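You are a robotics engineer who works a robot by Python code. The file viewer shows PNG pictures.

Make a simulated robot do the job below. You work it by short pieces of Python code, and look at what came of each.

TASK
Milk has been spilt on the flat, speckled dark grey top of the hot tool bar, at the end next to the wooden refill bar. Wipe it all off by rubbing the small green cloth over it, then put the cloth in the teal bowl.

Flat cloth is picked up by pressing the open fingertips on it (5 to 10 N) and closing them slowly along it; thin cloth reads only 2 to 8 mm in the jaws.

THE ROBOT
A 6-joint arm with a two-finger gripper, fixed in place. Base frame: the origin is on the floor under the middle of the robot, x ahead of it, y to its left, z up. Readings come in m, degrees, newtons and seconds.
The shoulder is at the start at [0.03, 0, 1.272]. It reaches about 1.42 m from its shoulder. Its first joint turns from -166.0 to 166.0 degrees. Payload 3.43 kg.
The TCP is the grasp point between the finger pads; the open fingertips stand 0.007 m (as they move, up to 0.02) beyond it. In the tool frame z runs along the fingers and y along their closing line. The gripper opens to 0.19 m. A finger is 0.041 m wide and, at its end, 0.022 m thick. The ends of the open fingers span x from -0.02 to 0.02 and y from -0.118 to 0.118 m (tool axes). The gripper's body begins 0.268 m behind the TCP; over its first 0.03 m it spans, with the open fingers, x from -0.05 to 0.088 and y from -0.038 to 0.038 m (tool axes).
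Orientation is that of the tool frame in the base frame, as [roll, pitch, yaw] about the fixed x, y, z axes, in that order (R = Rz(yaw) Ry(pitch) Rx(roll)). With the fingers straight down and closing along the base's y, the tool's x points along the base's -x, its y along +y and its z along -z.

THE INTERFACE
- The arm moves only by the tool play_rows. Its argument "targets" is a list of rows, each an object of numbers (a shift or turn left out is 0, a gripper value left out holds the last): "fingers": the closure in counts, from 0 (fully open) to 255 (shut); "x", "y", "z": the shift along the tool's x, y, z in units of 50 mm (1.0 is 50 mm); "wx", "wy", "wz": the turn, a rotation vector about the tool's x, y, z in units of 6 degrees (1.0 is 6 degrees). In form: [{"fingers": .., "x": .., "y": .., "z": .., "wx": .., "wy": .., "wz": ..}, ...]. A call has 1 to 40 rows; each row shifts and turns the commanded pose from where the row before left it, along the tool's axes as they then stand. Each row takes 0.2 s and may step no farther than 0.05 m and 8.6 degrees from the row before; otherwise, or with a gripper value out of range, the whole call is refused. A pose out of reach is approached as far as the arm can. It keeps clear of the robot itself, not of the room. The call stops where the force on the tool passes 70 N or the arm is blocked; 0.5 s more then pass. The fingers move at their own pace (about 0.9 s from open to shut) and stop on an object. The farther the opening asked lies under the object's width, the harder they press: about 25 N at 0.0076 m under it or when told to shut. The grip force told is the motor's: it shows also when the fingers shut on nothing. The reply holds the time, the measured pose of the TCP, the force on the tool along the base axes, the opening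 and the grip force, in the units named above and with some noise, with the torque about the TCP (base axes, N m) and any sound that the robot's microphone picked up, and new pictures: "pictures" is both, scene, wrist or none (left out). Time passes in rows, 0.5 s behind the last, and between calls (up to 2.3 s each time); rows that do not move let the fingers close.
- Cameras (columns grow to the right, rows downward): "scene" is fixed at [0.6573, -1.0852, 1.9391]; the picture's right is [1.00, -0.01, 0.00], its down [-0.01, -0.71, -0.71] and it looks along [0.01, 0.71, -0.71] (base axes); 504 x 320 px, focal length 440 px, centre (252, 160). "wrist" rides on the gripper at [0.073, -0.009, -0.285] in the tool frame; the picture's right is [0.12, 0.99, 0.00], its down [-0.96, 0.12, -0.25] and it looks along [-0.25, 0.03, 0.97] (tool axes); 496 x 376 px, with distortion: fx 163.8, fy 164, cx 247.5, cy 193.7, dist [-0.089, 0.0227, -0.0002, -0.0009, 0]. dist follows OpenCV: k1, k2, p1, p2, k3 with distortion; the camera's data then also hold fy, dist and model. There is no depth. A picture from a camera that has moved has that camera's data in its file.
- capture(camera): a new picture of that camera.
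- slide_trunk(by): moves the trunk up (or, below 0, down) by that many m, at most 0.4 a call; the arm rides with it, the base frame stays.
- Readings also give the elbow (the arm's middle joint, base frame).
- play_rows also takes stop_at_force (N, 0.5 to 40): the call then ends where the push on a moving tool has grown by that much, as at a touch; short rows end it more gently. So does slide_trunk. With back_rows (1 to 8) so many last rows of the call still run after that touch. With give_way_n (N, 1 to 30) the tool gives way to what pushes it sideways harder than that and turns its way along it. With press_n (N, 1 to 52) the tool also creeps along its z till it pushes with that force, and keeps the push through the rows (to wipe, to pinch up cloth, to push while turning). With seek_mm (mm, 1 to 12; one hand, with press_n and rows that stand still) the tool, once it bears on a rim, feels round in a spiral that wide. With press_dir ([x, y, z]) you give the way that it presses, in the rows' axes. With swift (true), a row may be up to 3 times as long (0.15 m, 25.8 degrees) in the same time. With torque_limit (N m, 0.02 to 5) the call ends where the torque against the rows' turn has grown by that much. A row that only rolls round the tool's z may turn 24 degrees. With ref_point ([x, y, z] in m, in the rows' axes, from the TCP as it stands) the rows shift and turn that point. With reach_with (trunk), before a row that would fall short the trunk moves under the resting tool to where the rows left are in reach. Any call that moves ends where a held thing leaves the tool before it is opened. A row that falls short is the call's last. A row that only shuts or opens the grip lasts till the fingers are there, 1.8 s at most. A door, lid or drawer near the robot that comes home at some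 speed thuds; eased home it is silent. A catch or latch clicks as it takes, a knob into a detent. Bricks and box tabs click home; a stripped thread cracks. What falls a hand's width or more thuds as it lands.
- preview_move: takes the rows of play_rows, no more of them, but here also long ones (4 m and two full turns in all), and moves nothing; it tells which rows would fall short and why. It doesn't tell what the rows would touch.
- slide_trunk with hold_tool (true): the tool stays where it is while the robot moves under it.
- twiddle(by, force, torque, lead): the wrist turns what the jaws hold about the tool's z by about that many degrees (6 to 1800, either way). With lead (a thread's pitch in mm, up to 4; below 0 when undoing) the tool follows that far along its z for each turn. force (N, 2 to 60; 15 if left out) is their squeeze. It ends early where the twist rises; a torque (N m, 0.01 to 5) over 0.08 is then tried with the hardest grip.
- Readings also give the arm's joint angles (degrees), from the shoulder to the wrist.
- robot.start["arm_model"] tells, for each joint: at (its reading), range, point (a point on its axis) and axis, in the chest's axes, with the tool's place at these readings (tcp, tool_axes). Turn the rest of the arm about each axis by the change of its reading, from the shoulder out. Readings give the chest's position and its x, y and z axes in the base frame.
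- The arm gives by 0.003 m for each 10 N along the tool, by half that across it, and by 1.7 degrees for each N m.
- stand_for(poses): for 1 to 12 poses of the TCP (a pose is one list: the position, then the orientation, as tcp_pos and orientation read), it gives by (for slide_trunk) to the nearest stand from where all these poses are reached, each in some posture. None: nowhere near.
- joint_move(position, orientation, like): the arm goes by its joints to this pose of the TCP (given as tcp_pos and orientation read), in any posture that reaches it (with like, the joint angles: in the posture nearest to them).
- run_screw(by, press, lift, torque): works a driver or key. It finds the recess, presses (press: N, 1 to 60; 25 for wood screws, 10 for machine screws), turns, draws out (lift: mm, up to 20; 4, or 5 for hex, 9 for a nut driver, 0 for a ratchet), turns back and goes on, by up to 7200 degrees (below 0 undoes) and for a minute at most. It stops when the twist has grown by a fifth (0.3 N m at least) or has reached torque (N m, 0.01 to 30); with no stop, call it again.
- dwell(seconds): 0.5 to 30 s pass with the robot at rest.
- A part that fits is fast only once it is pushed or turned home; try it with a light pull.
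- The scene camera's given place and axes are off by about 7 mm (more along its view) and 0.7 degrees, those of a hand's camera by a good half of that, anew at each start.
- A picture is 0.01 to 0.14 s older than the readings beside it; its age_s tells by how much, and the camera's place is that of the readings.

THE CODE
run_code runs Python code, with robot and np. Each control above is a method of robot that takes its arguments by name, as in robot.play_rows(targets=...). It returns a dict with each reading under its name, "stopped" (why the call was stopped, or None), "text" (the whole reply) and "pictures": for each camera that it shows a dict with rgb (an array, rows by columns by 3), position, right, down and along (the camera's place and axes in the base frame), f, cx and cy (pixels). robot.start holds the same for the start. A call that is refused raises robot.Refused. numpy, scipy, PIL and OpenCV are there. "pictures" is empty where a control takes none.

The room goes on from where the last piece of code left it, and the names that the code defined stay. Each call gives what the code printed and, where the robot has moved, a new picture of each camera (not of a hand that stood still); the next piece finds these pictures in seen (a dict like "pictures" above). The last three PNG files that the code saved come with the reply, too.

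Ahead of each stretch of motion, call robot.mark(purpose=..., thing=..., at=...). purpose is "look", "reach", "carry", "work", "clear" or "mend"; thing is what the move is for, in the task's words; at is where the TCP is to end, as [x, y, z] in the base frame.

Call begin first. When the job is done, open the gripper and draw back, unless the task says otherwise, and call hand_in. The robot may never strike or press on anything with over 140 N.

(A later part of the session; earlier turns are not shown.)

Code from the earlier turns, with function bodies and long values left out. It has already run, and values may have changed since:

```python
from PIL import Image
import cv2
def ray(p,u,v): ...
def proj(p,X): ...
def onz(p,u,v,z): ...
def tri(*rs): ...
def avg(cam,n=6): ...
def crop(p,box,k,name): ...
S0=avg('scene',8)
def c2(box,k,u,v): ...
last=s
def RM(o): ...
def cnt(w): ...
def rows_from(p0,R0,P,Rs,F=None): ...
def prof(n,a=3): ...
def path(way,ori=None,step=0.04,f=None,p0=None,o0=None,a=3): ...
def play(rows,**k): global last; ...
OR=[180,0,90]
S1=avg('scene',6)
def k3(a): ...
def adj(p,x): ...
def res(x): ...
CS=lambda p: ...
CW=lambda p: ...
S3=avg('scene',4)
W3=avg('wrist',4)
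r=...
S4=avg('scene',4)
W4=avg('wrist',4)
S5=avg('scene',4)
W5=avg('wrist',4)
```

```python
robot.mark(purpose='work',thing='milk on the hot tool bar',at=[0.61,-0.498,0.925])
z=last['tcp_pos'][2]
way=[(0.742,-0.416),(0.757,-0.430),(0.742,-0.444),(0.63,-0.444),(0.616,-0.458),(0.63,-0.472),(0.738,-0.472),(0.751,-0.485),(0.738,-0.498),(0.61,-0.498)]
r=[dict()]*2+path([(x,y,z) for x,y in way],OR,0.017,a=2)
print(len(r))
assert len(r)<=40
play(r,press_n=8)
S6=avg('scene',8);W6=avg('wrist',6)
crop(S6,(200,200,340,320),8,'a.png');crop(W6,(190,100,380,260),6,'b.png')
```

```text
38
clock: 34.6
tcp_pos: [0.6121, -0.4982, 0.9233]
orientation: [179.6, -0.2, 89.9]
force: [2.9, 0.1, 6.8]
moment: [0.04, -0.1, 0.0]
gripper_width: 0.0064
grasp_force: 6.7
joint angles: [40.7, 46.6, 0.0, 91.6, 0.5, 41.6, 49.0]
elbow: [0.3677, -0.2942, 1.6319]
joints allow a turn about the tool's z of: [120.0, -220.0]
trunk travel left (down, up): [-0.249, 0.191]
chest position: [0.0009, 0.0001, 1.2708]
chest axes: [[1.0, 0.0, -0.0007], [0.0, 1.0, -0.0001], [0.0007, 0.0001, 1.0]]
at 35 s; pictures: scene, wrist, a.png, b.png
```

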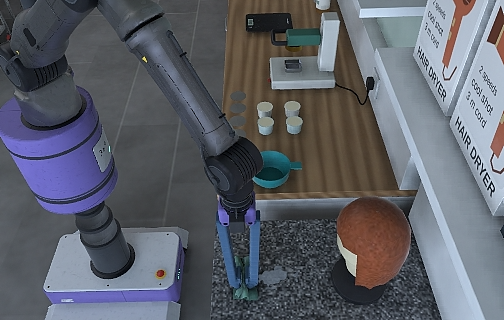

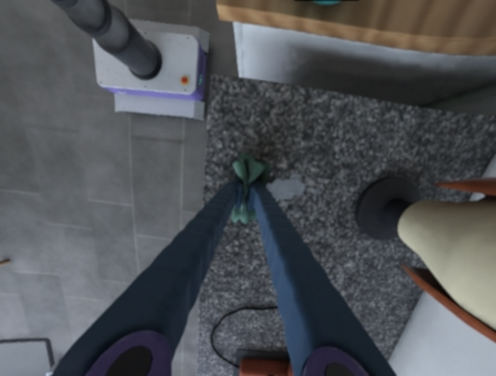

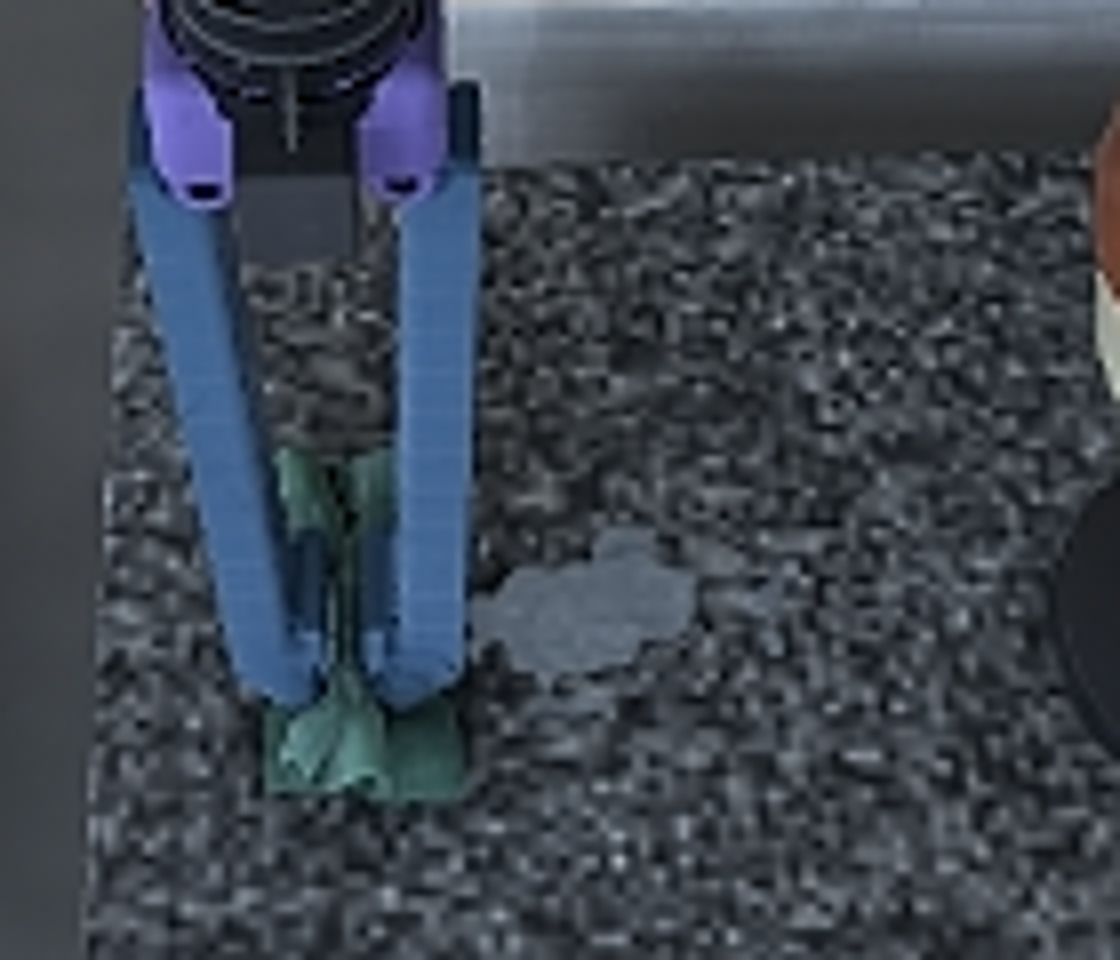

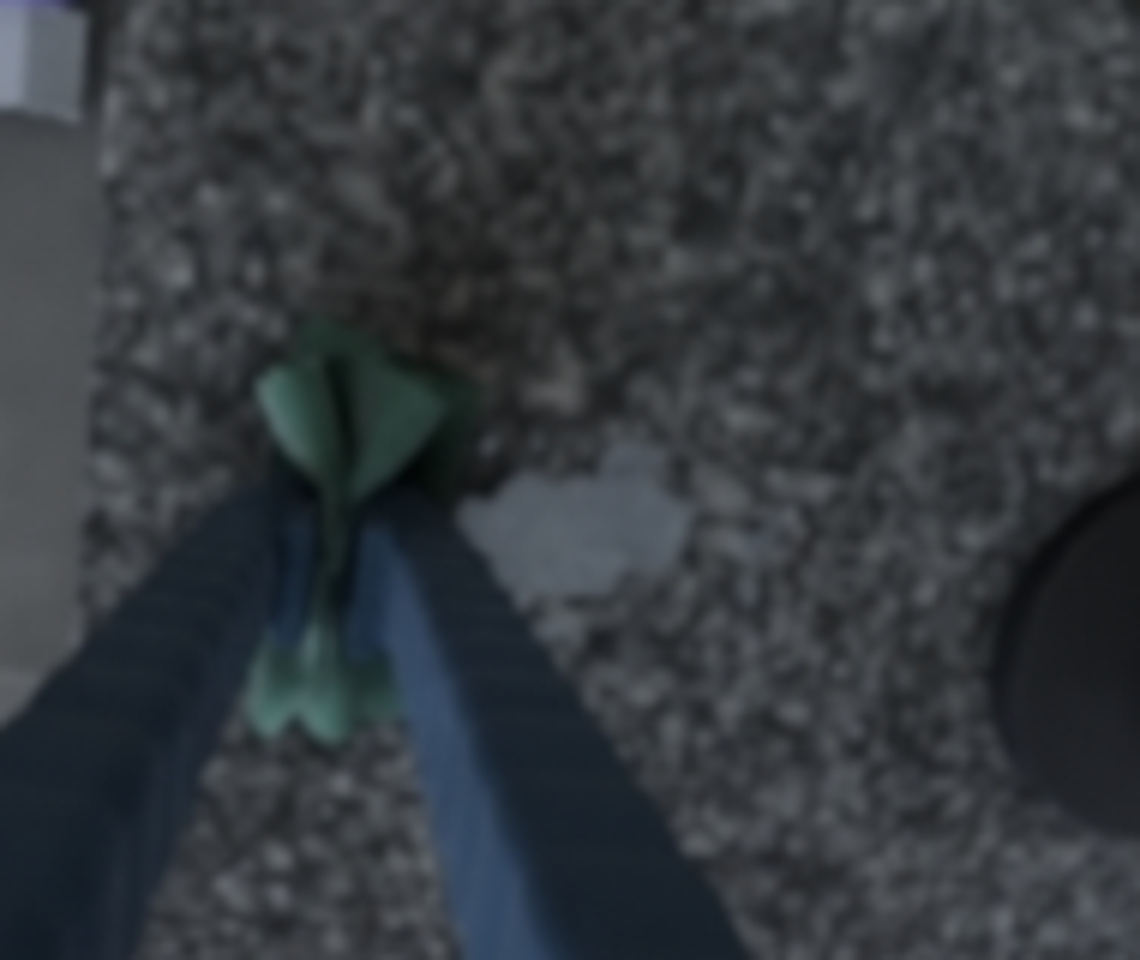

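```python
def projN(p,X):
    d=X-p['position'];c=np.stack([d@p['right'],d@p['down'],d@p['along']],-1)
    x=c[...,0]/c[...,2];y=c[...,1]/c[...,2]
    if 'dist' in p:
        k1,k2,p1,p2,_=p['dist'];r2=x*x+y*y;g=1+k1*r2+k2*r2*r2
        x,y=x*g+2*p1*x*y+p2*(r2+2*x*x),y*g+p1*(r2+2*y*y)+2*p2*x*y
    return p['cx']+p['f']*x,p['cy']+p.get('fy',p['f'])*y
def top(p,gain=1.5,z=0.902,xr=(0.56,0.84),yr=(-0.32,-0.60),k=2500,grid=True):
    xs_=np.arange(xr[0],xr[1],1/k);ys_=np.arange(yr[0],yr[1],-1/k)
    X,Y=np.meshgrid(xs_,ys_);u,v=projN(p,np.stack([X,Y,np.full_like(X,z)],-1))
    im=cv2.remap(p['rgb'],u.astype(np.float32),v.astype(np.float32),cv2.INTER_CUBIC)
    im=np.clip(im.astype(float)*gain,0,255).astype(np.uint8)
    if grid:
        for x in np.arange(0.6,0.83,0.05):
            for y in np.arange(-0.35,-0.6,-0.05):
                c=(int((x-xr[0])*k),int((yr[0]-y)*k));cv2.drawMarker(im,c,(255,255,0),0,8)
                if abs(x-0.6)<1e-6: cv2.putText(im,'%.2f'%y,(2,c[1]),0,0.5,(255,255,0))
            cv2.putText(im,'%.2f'%x,(c[0]-15,14),0,0.5,(255,255,0))
    return im
Image.fromarray(np.hstack([top(CS(S1)),top(CS(S6))])).save('a.png')
Image.fromarray(np.hstack([top(CW(W4),2),top(CW(W6),2)])).save('b.png')
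```

```text
at 35 s; pictures: a.png, b.png
```

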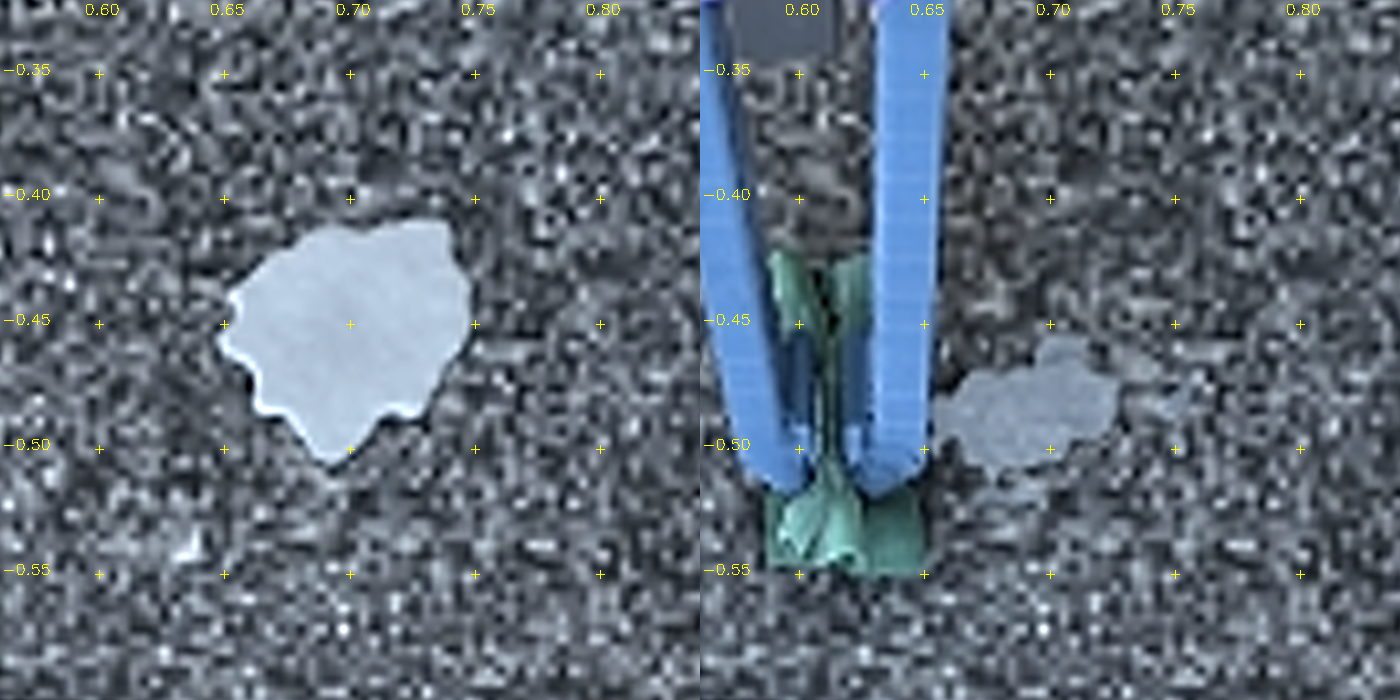

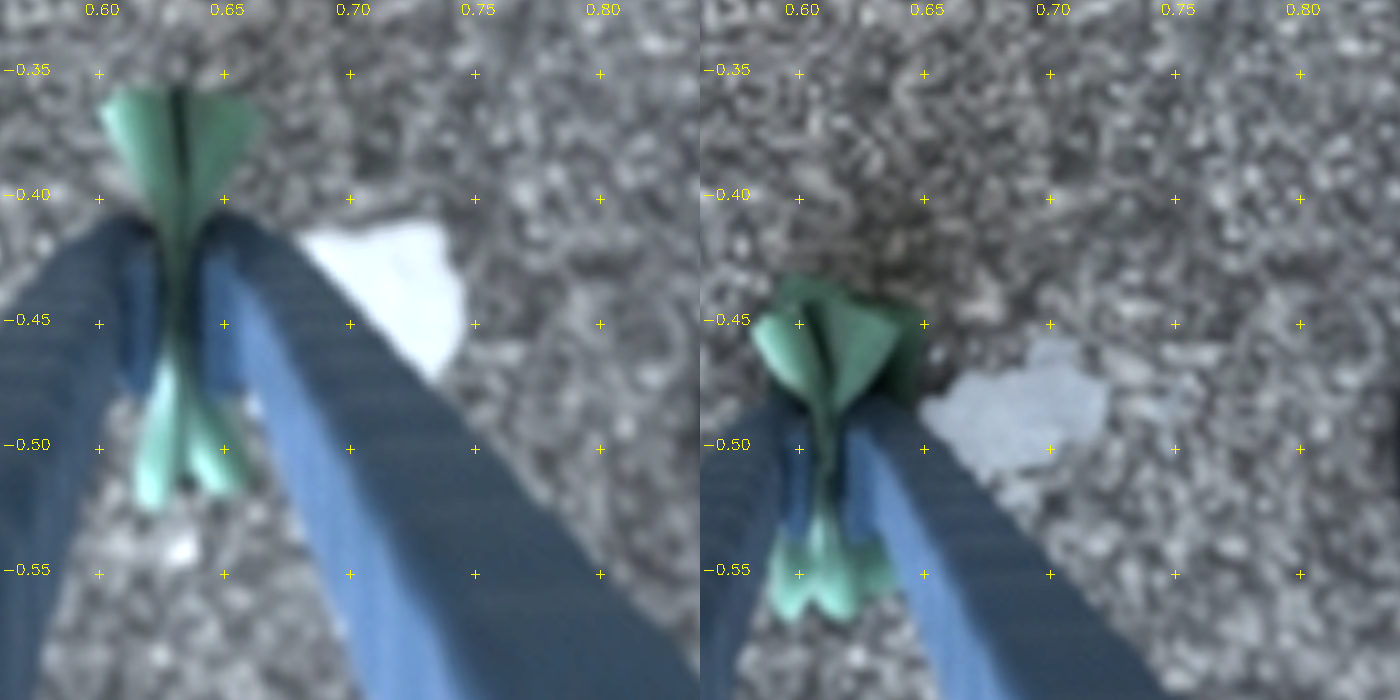

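```python
robot.mark(purpose='work',thing='milk on the hot tool bar',at=[0.60,-0.456,0.924])
z=last['tcp_pos'][2]
way=[(0.645,-0.518),(0.735,-0.518),(0.750,-0.508),(0.736,-0.497),(0.638,-0.497),(0.624,-0.487),(0.638,-0.478),(0.744,-0.478),(0.758,-0.467),(0.744,-0.456),(0.60,-0.456)]
r=path([(x,y,z) for x,y in way],OR,0.0158,a=2)
print(len(r))
assert len(r)<=40
play(r,press_n=9)
S7=avg('scene',8);W7=avg('wrist',6)
def diff(a,b):
    A=top(CS(a),1,grid=False).astype(float).mean(2);B=top(CS(b),1,grid=False).astype(float).mean(2)
    return np.repeat(np.clip(128+3*(B-A),0,255).astype(np.uint8)[...,None],3,2)
Image.fromarray(np.hstack([top(CS(S7)),top(CW(W7),2)])).save('a.png')
Image.fromarray(np.hstack([diff(S1,S6),diff(S1,S7)])).save('b.png')
```

```text
39
clock: 42.8
tcp_pos: [0.6006, -0.457, 0.9231]
orientation: [-180.0, 0.1, 90.4]
force: [2.7, 0.3, 8.3]
moment: [0.01, -0.18, -0.03]
gripper_width: 0.0064
grasp_force: 6.4
joint angles: [38.7, 44.1, 0.0, 97.8, 0.0, 38.1, 50.9]
elbow: [0.3645, -0.2669, 1.6483]
joints allow a turn about the tool's z of: [120.0, -220.0]
trunk travel left (down, up): [-0.249, 0.191]
chest position: [0.0008, 0.0001, 1.2708]
chest axes: [[1.0, 0.0, -0.0006], [0.0, 1.0, -0.0001], [0.0006, 0.0001, 1.0]]
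at 43 s; pictures: scene, wrist, a.png, b.png
```

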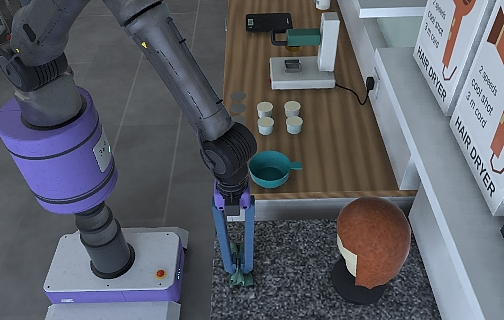

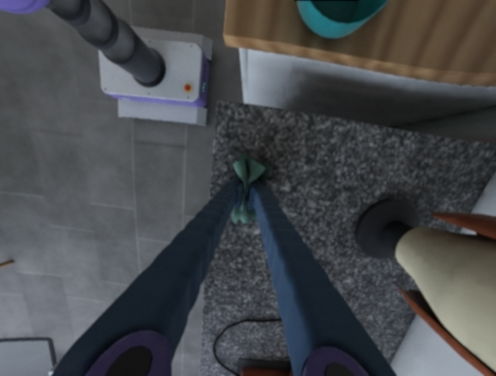

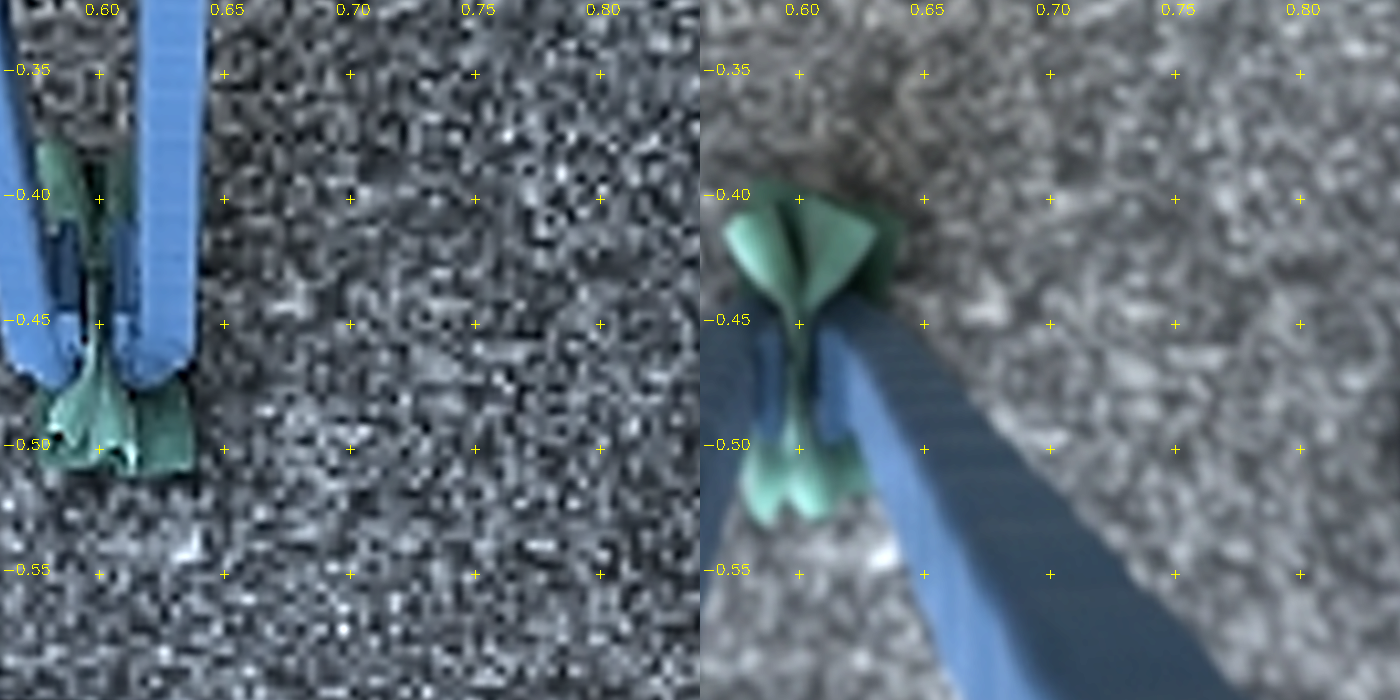

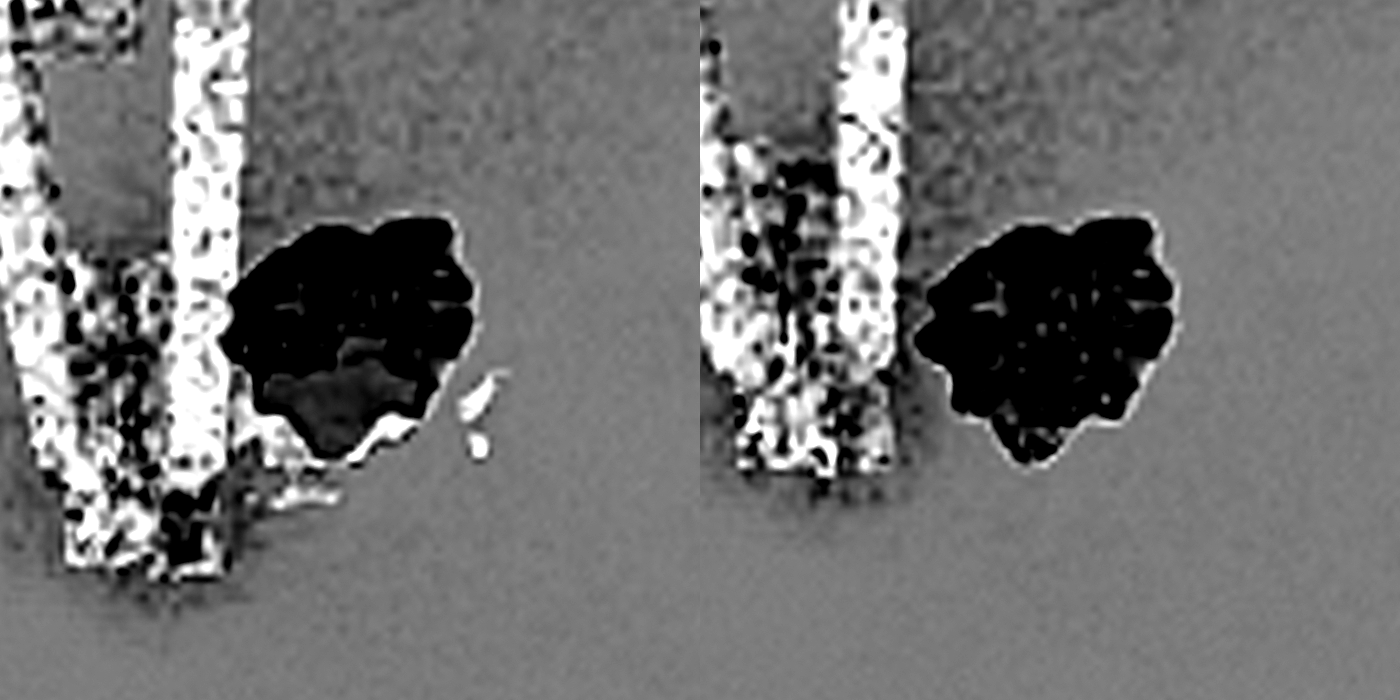

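```python
def chroma(p):
    A=cv2.GaussianBlur(top(p,1,grid=False).astype(float),(0,0),3)
    c=(A[...,2]-A[...,0])/(A.mean(2)+5); c=c-np.median(c[200:550,300:600])
    return np.repeat(np.clip(128+900*c,0,255).astype(np.uint8)[...,None],3,2)
Image.fromarray(np.hstack([diff(S6,S7),top(CS(S7),1.5,xr=(0.63,0.77),yr=(-0.39,-0.53),k=5000,grid=False)[:700,:700]][:2]) if diff(S6,S7).shape[0]==700 else diff(S6,S7)).save('a.png')
Image.fromarray(np.hstack([chroma(CW(W6)),chroma(CW(W7))])).save('b.png')
# bowl rim fit
for z in (0.952,0.956,0.960):
    pts=[onz(CS(S1),*c2((225,125),8,*uv),z) for uv in [(190,325),(526,325),(355,203),(360,447)]]
    print(z,np.array(pts)[:,:2].tolist())
ims=[top(q,1.6,z=0.957,xr=(0.6,0.82),yr=(-0.03,-0.23),k=2200,grid=False) for q in (CS(S7),CW(W3),CW(W4))]
for im in ims: cv2.circle(im,(int((0.695-0.6)*2200),int((0.130-0.03)*2200)),int(0.063*2200),(255,255,0),1)
Image.fromarray(np.hstack(ims)).save('c.png')
```

```text
0.952 [[0.6293819457381261, -0.12743597559589825], [0.7598916201301009, -0.13178834731507905], [0.6960782334910681, -0.061521214841002037], [0.6931190054401148, -0.19325220187317027]]
0.956 [[0.6294894582652307, -0.13128586476040138], [0.7594702083202252, -0.1356205973632746], [0.6959154419970867, -0.0656382406855398], [0.6929682069860527, -0.19683535369418959]]
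0.96 [[0.6295969707923353, -0.1351357539249044], [0.7590487965103494, -0.1394528474114699], [0.6957526505031053, -0.0697552665300778], [0.6928174085319905, -0.2004185055152088]]
at 43 s; pictures: a.png, b.png, c.png
```

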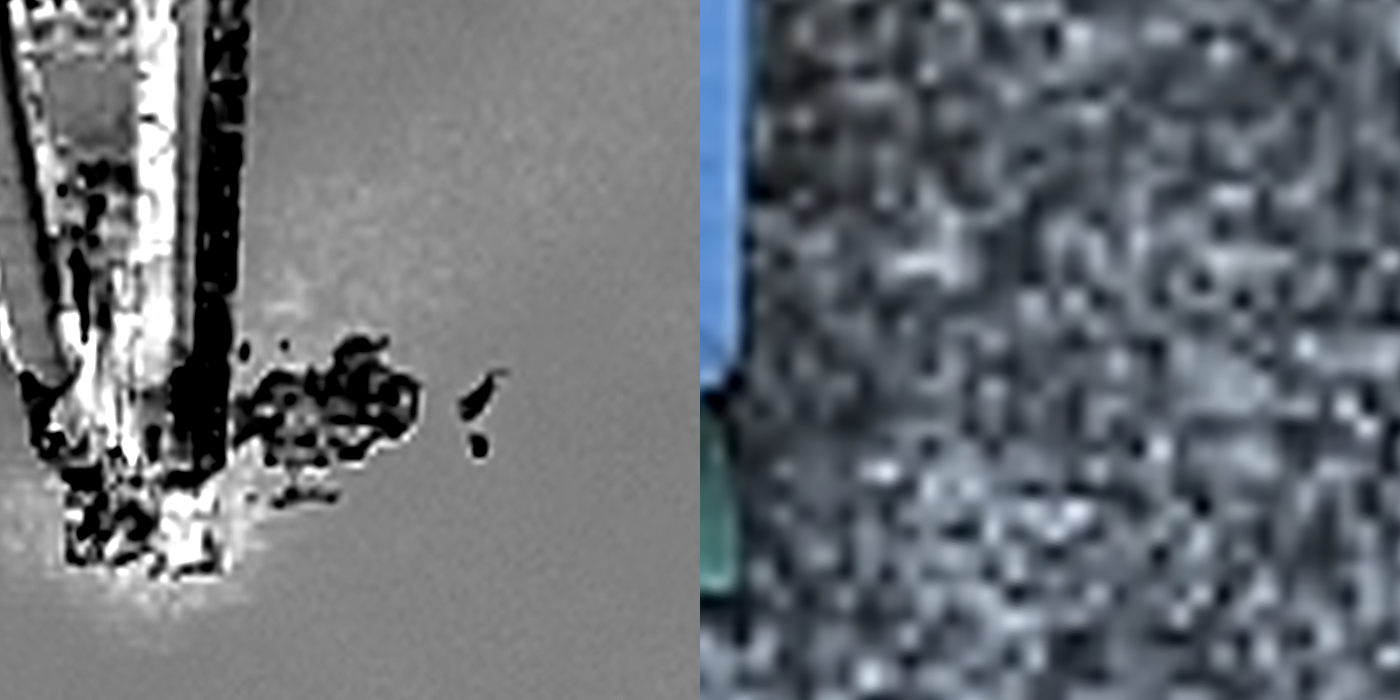

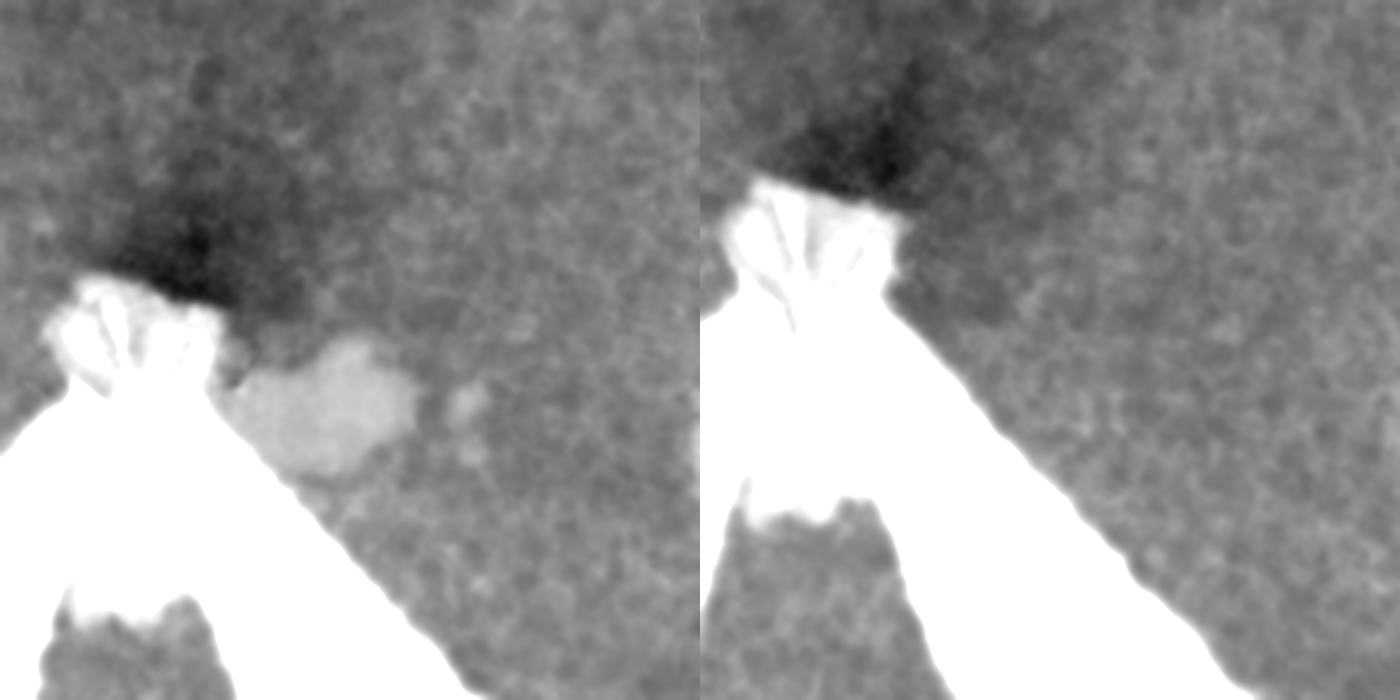

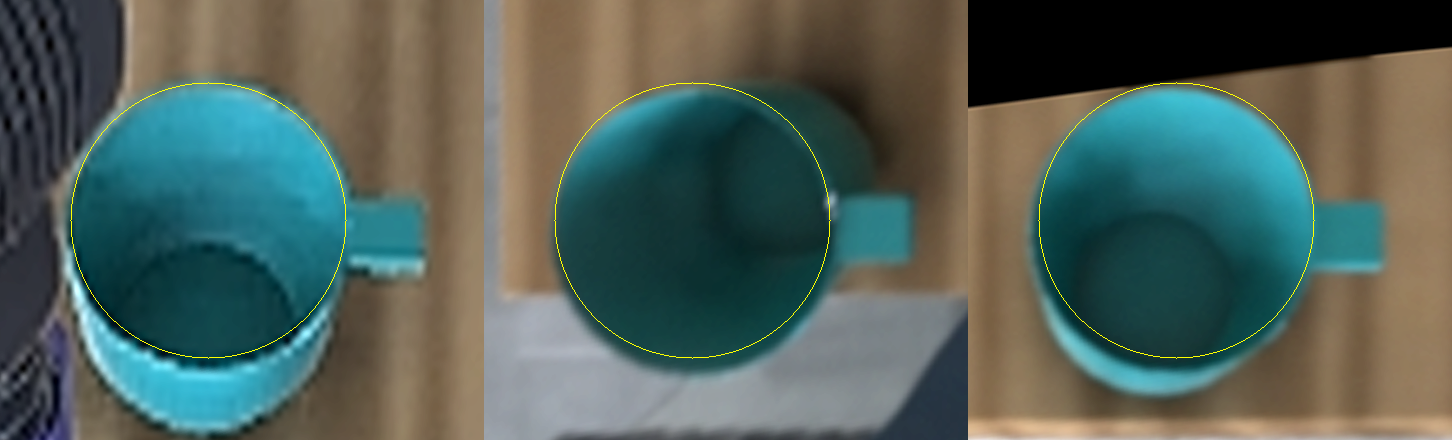

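```python
robot.mark(purpose='carry',thing='small green cloth',at=[0.692,-0.136,1.05])
r=path([(0.603,-0.452,0.975),(0.625,-0.38,1.04),(0.665,-0.24,1.062),(0.692,-0.136,1.05)],OR,0.034,f=(255,255),a=4)
print(len(r),robot.preview_move(targets=r)['text'])
play(r)
S8=avg('scene',8);W8=avg('wrist',6)
Image.fromarray(np.hstack([top(CS(S8)),diff(S1,S8)])).save('a.png')
crop(S8,(225,100,325,205),9,'b.png');crop(W8,(180,130,320,260),7,'c.png')
```

```text
16 every row is in reach
clock: 46.6
tcp_pos: [0.6926, -0.135, 1.0453]
orientation: [-179.4, -0.2, 89.8]
force: [0.3, -0.3, -1.7]
moment: [0.03, 0.03, -0.01]
gripper_width: 0.0064
grasp_force: 6.0
joint angles: [11.6, 32.0, 0.0, 102.4, 0.1, 46.1, 78.4]
elbow: [0.3623, -0.0673, 1.7349]
joints allow a turn about the tool's z of: [90.0, -250.0]
trunk travel left (down, up): [-0.249, 0.191]
chest position: [0.0012, 0.0, 1.2708]
chest axes: [[1.0, 0.0, -0.0009], [0.0, 1.0, 0.0], [0.0009, 0.0, 1.0]]
at 48 s; pictures: scene, wrist, a.png, b.png, c.png
```

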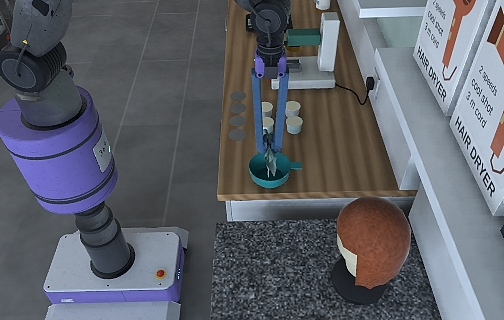

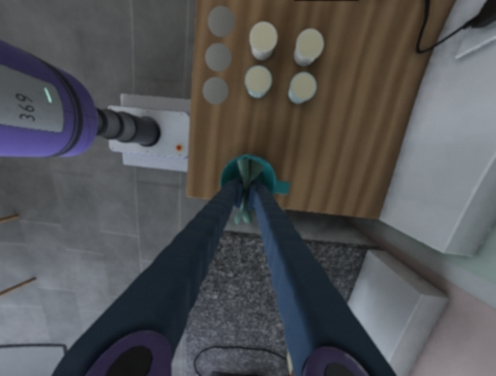

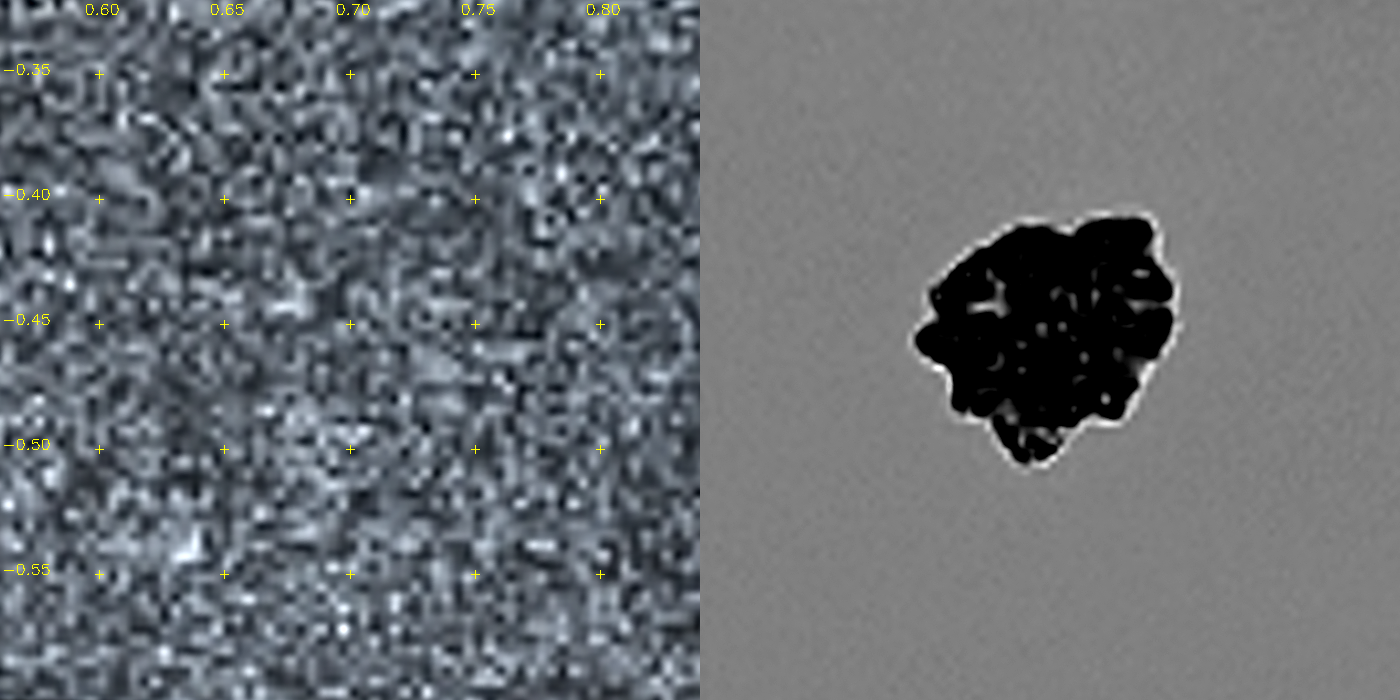

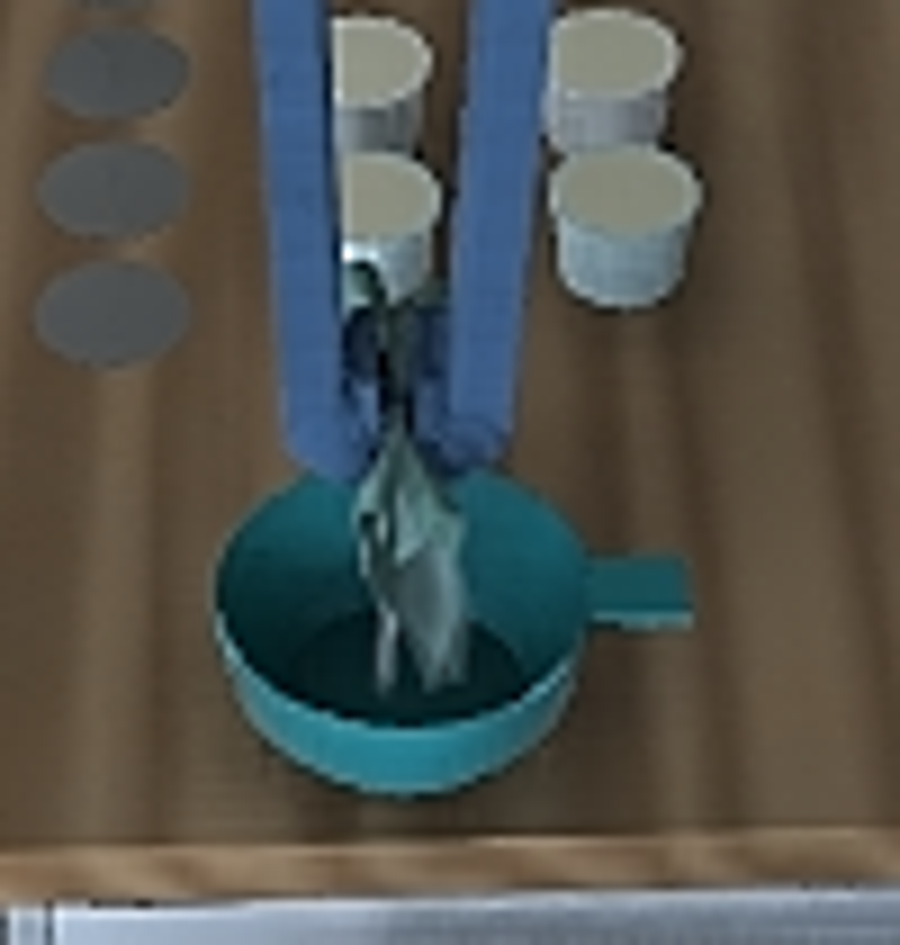

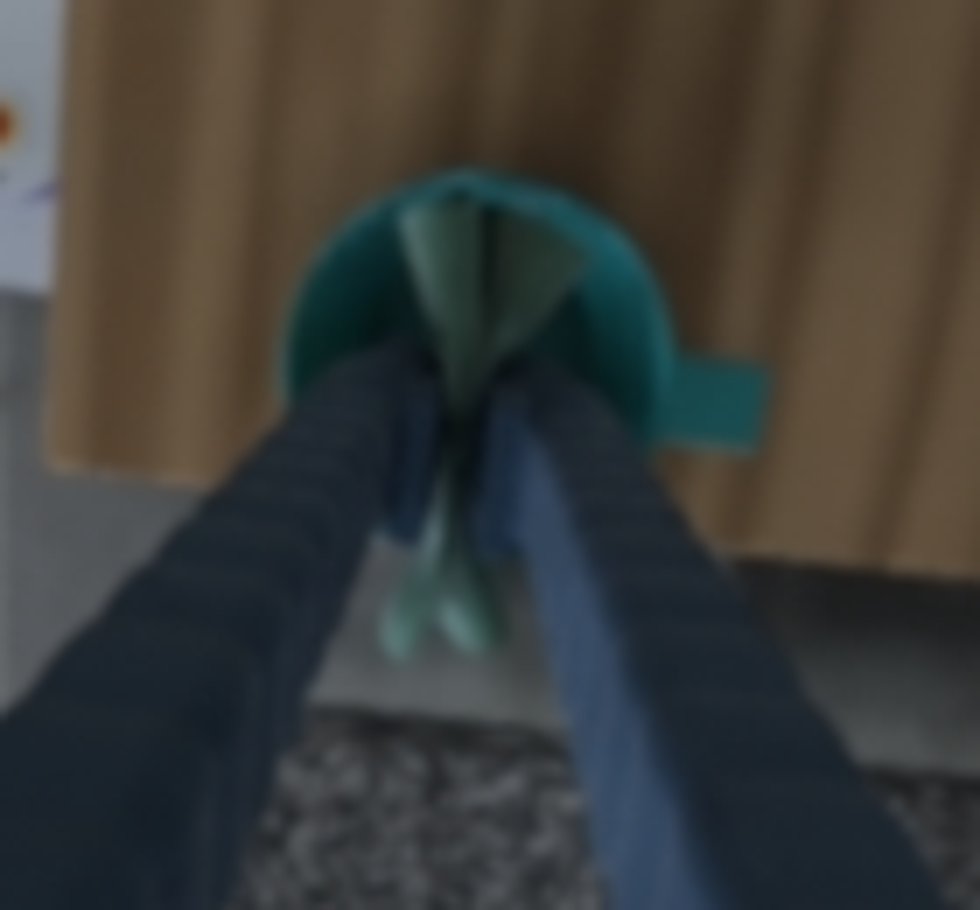

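```python
robot.mark(purpose='carry',thing='small green cloth',at=[0.693,-0.135,0.947])
play(path([(0.693,-0.135,0.945)],None,0.012,f=(255,255),a=2))
S9=avg('scene',6);W9=avg('wrist',6)
crop(S9,(225,120,325,205),10,'b.png');crop(W9,(180,130,320,260),7,'c.png')
```

```text
clock: 50.8
tcp_pos: [0.6924, -0.1351, 0.9459]
orientation: [-179.4, -0.2, 89.8]
force: [0.4, 0.1, -0.1]
moment: [0.01, -0.02, -0.01]
gripper_width: 0.0064
grasp_force: 6.3
joint angles: [11.6, 39.0, 0.0, 105.6, 0.2, 36.0, 78.3]
elbow: [0.4185, -0.0783, 1.6879]
joints allow a turn about the tool's z of: [90.0, -250.0]
trunk travel left (down, up): [-0.249, 0.191]
chest position: [0.0011, 0.0, 1.2708]
chest axes: [[1.0, 0.0, -0.0009], [0.0, 1.0, 0.0], [0.0009, 0.0, 1.0]]
at 51 s; pictures: scene, wrist, b.png, c.png
```

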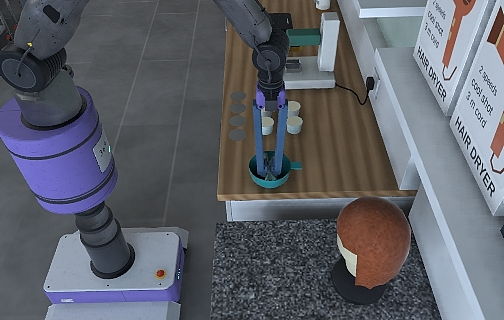

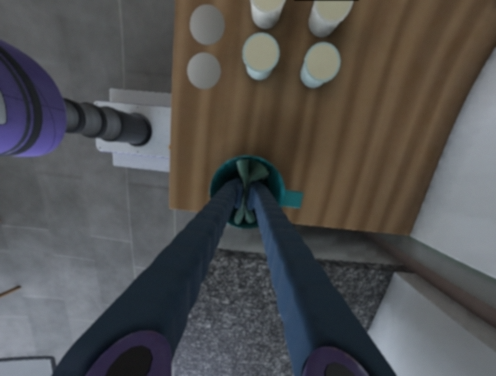

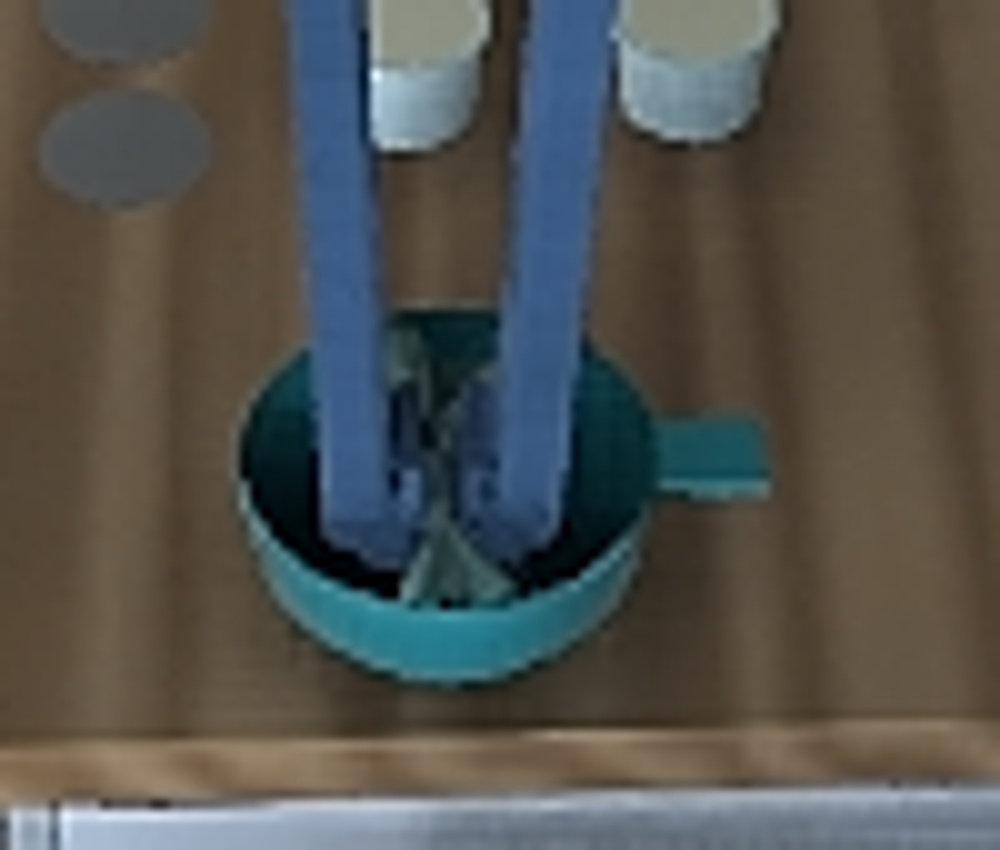

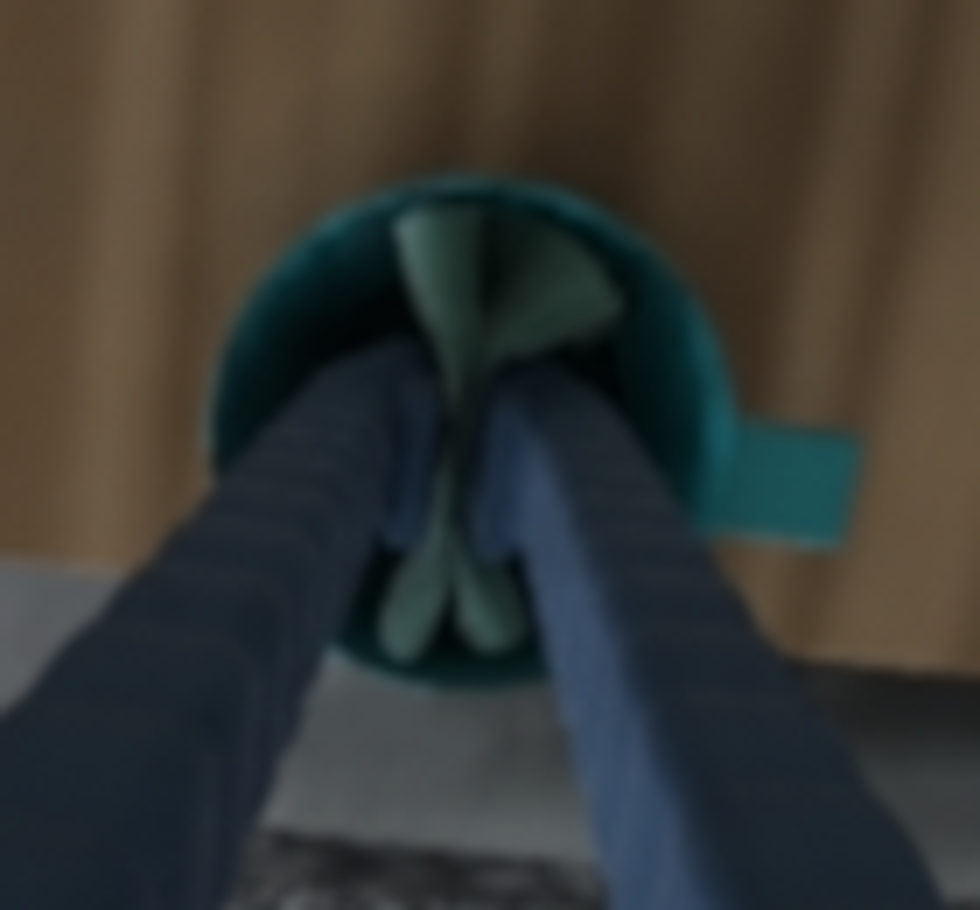

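```python
robot.mark(purpose='clear',thing='small green cloth',at=[0.693,-0.135,1.02])
rows=[dict(fingers=cnt(0.03))]+path([(0.693,-0.135,1.02)],None,0.012,f=(cnt(0.032),cnt(0.055)),a=3)
play(rows)
S10=avg('scene',4);W10=avg('wrist',4)
crop(S10,(225,100,325,205),9,'b.png');crop(W10,(180,130,320,260),7,'c.png')
```

```text
clock: 53.6
tcp_pos: [0.6929, -0.1338, 1.02]
orientation: [-179.5, -0.1, 89.9]
force: [0.2, 0.3, -0.4]
moment: [-0.02, -0.01, 0.03]
gripper_width: 0.0553
grasp_force: 0.0
joint angles: [11.5, 33.6, 0.0, 103.4, 0.0, 43.3, 78.6]
elbow: [0.3779, -0.0724, 1.7232]
joints allow a turn about the tool's z of: [90.0, -250.0]
trunk travel left (down, up): [-0.249, 0.191]
chest position: [0.0012, 0.0, 1.2708]
chest axes: [[1.0, 0.0, -0.001], [0.0, 1.0, 0.0], [0.001, 0.0, 1.0]]
at 54 s; pictures: scene, wrist, b.png, c.png
```

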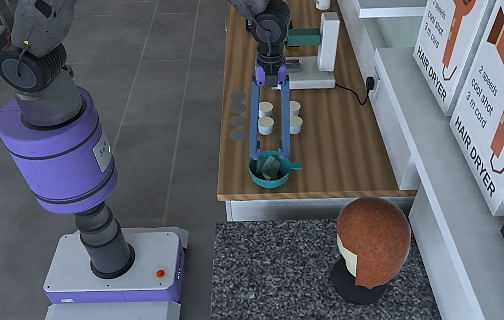

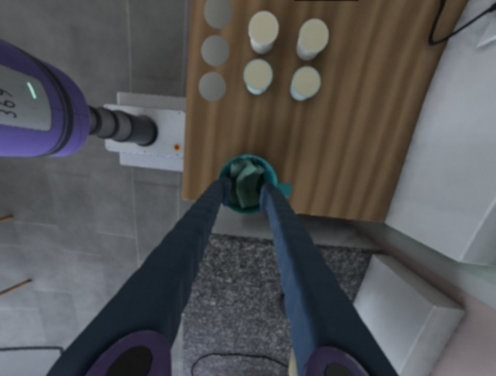

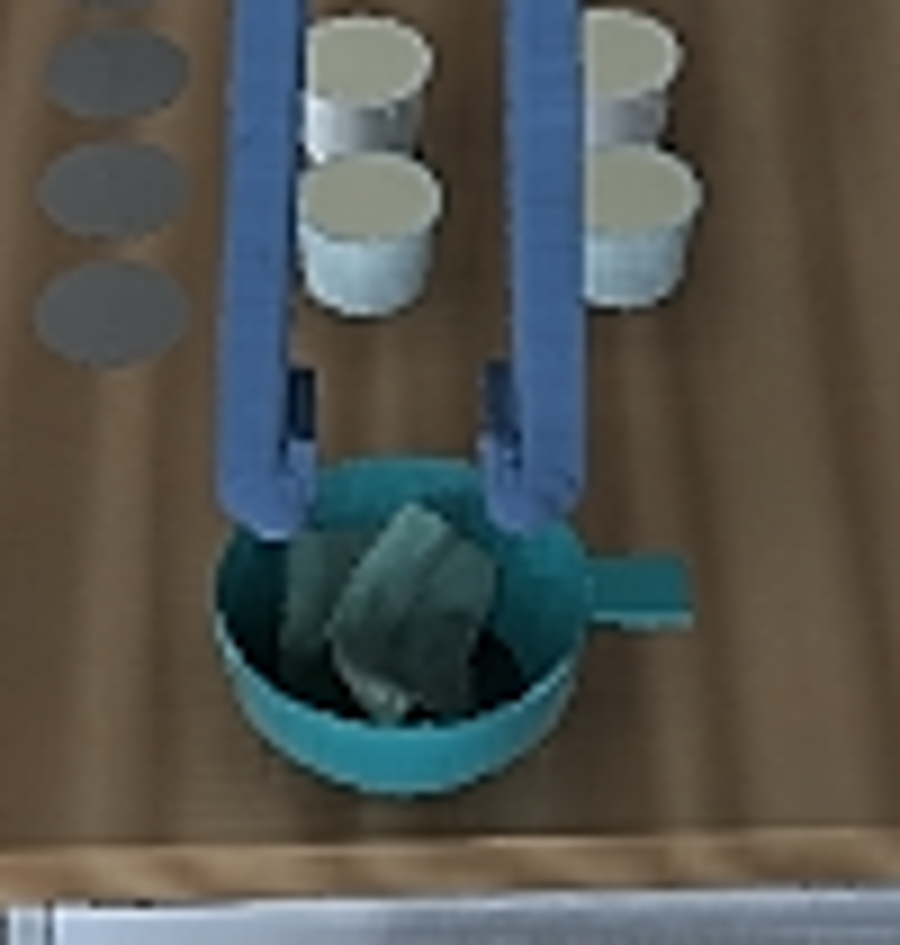

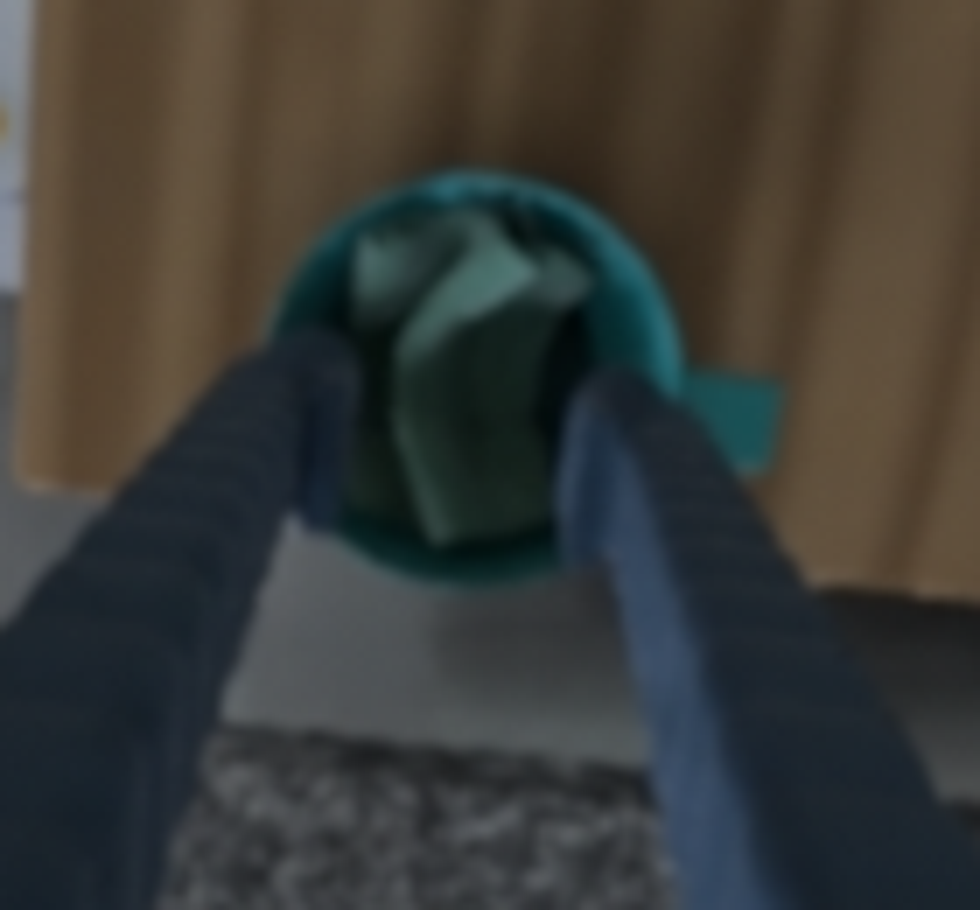

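```python
robot.mark(purpose='clear',thing='teal bowl',at=[0.60,-0.135,1.15])
play(path([(0.672,-0.135,1.08),(0.60,-0.135,1.15)],None,0.032,f=(cnt(0.055),0),a=2))
S11=avg('scene',8);W11=avg('wrist',4)
d=np.clip(128+2*(S11['rgb'].astype(float)-S0['rgb'].astype(float)),0,255).astype(np.uint8)
Image.fromarray(d).resize((1512,960),Image.BICUBIC).save('a.png')
crop(S11,(190,120,440,320),5,'b.png');crop(W11,(170,110,380,330),5,'c.png')
```

```text
clock: 55.8
tcp_pos: [0.6013, -0.1358, 1.1503]
orientation: [-179.4, 0.1, 89.9]
force: [0.4, 0.5, 0.5]
moment: [0.0, 0.02, 0.01]
gripper_width: 0.1903
grasp_force: 0.1
joint angles: [13.2, 18.6, 0.0, 109.6, -0.2, 52.2, 77.0]
elbow: [0.249, -0.0505, 1.7985]
joints allow a turn about the tool's z of: [90.0, -250.0]
trunk travel left (down, up): [-0.249, 0.191]
chest position: [0.0009, 0.0, 1.2708]
chest axes: [[1.0, 0.0, -0.0007], [0.0, 1.0, 0.0], [0.0007, 0.0, 1.0]]
at 56 s; pictures: scene, wrist, a.png, b.png, c.png
```

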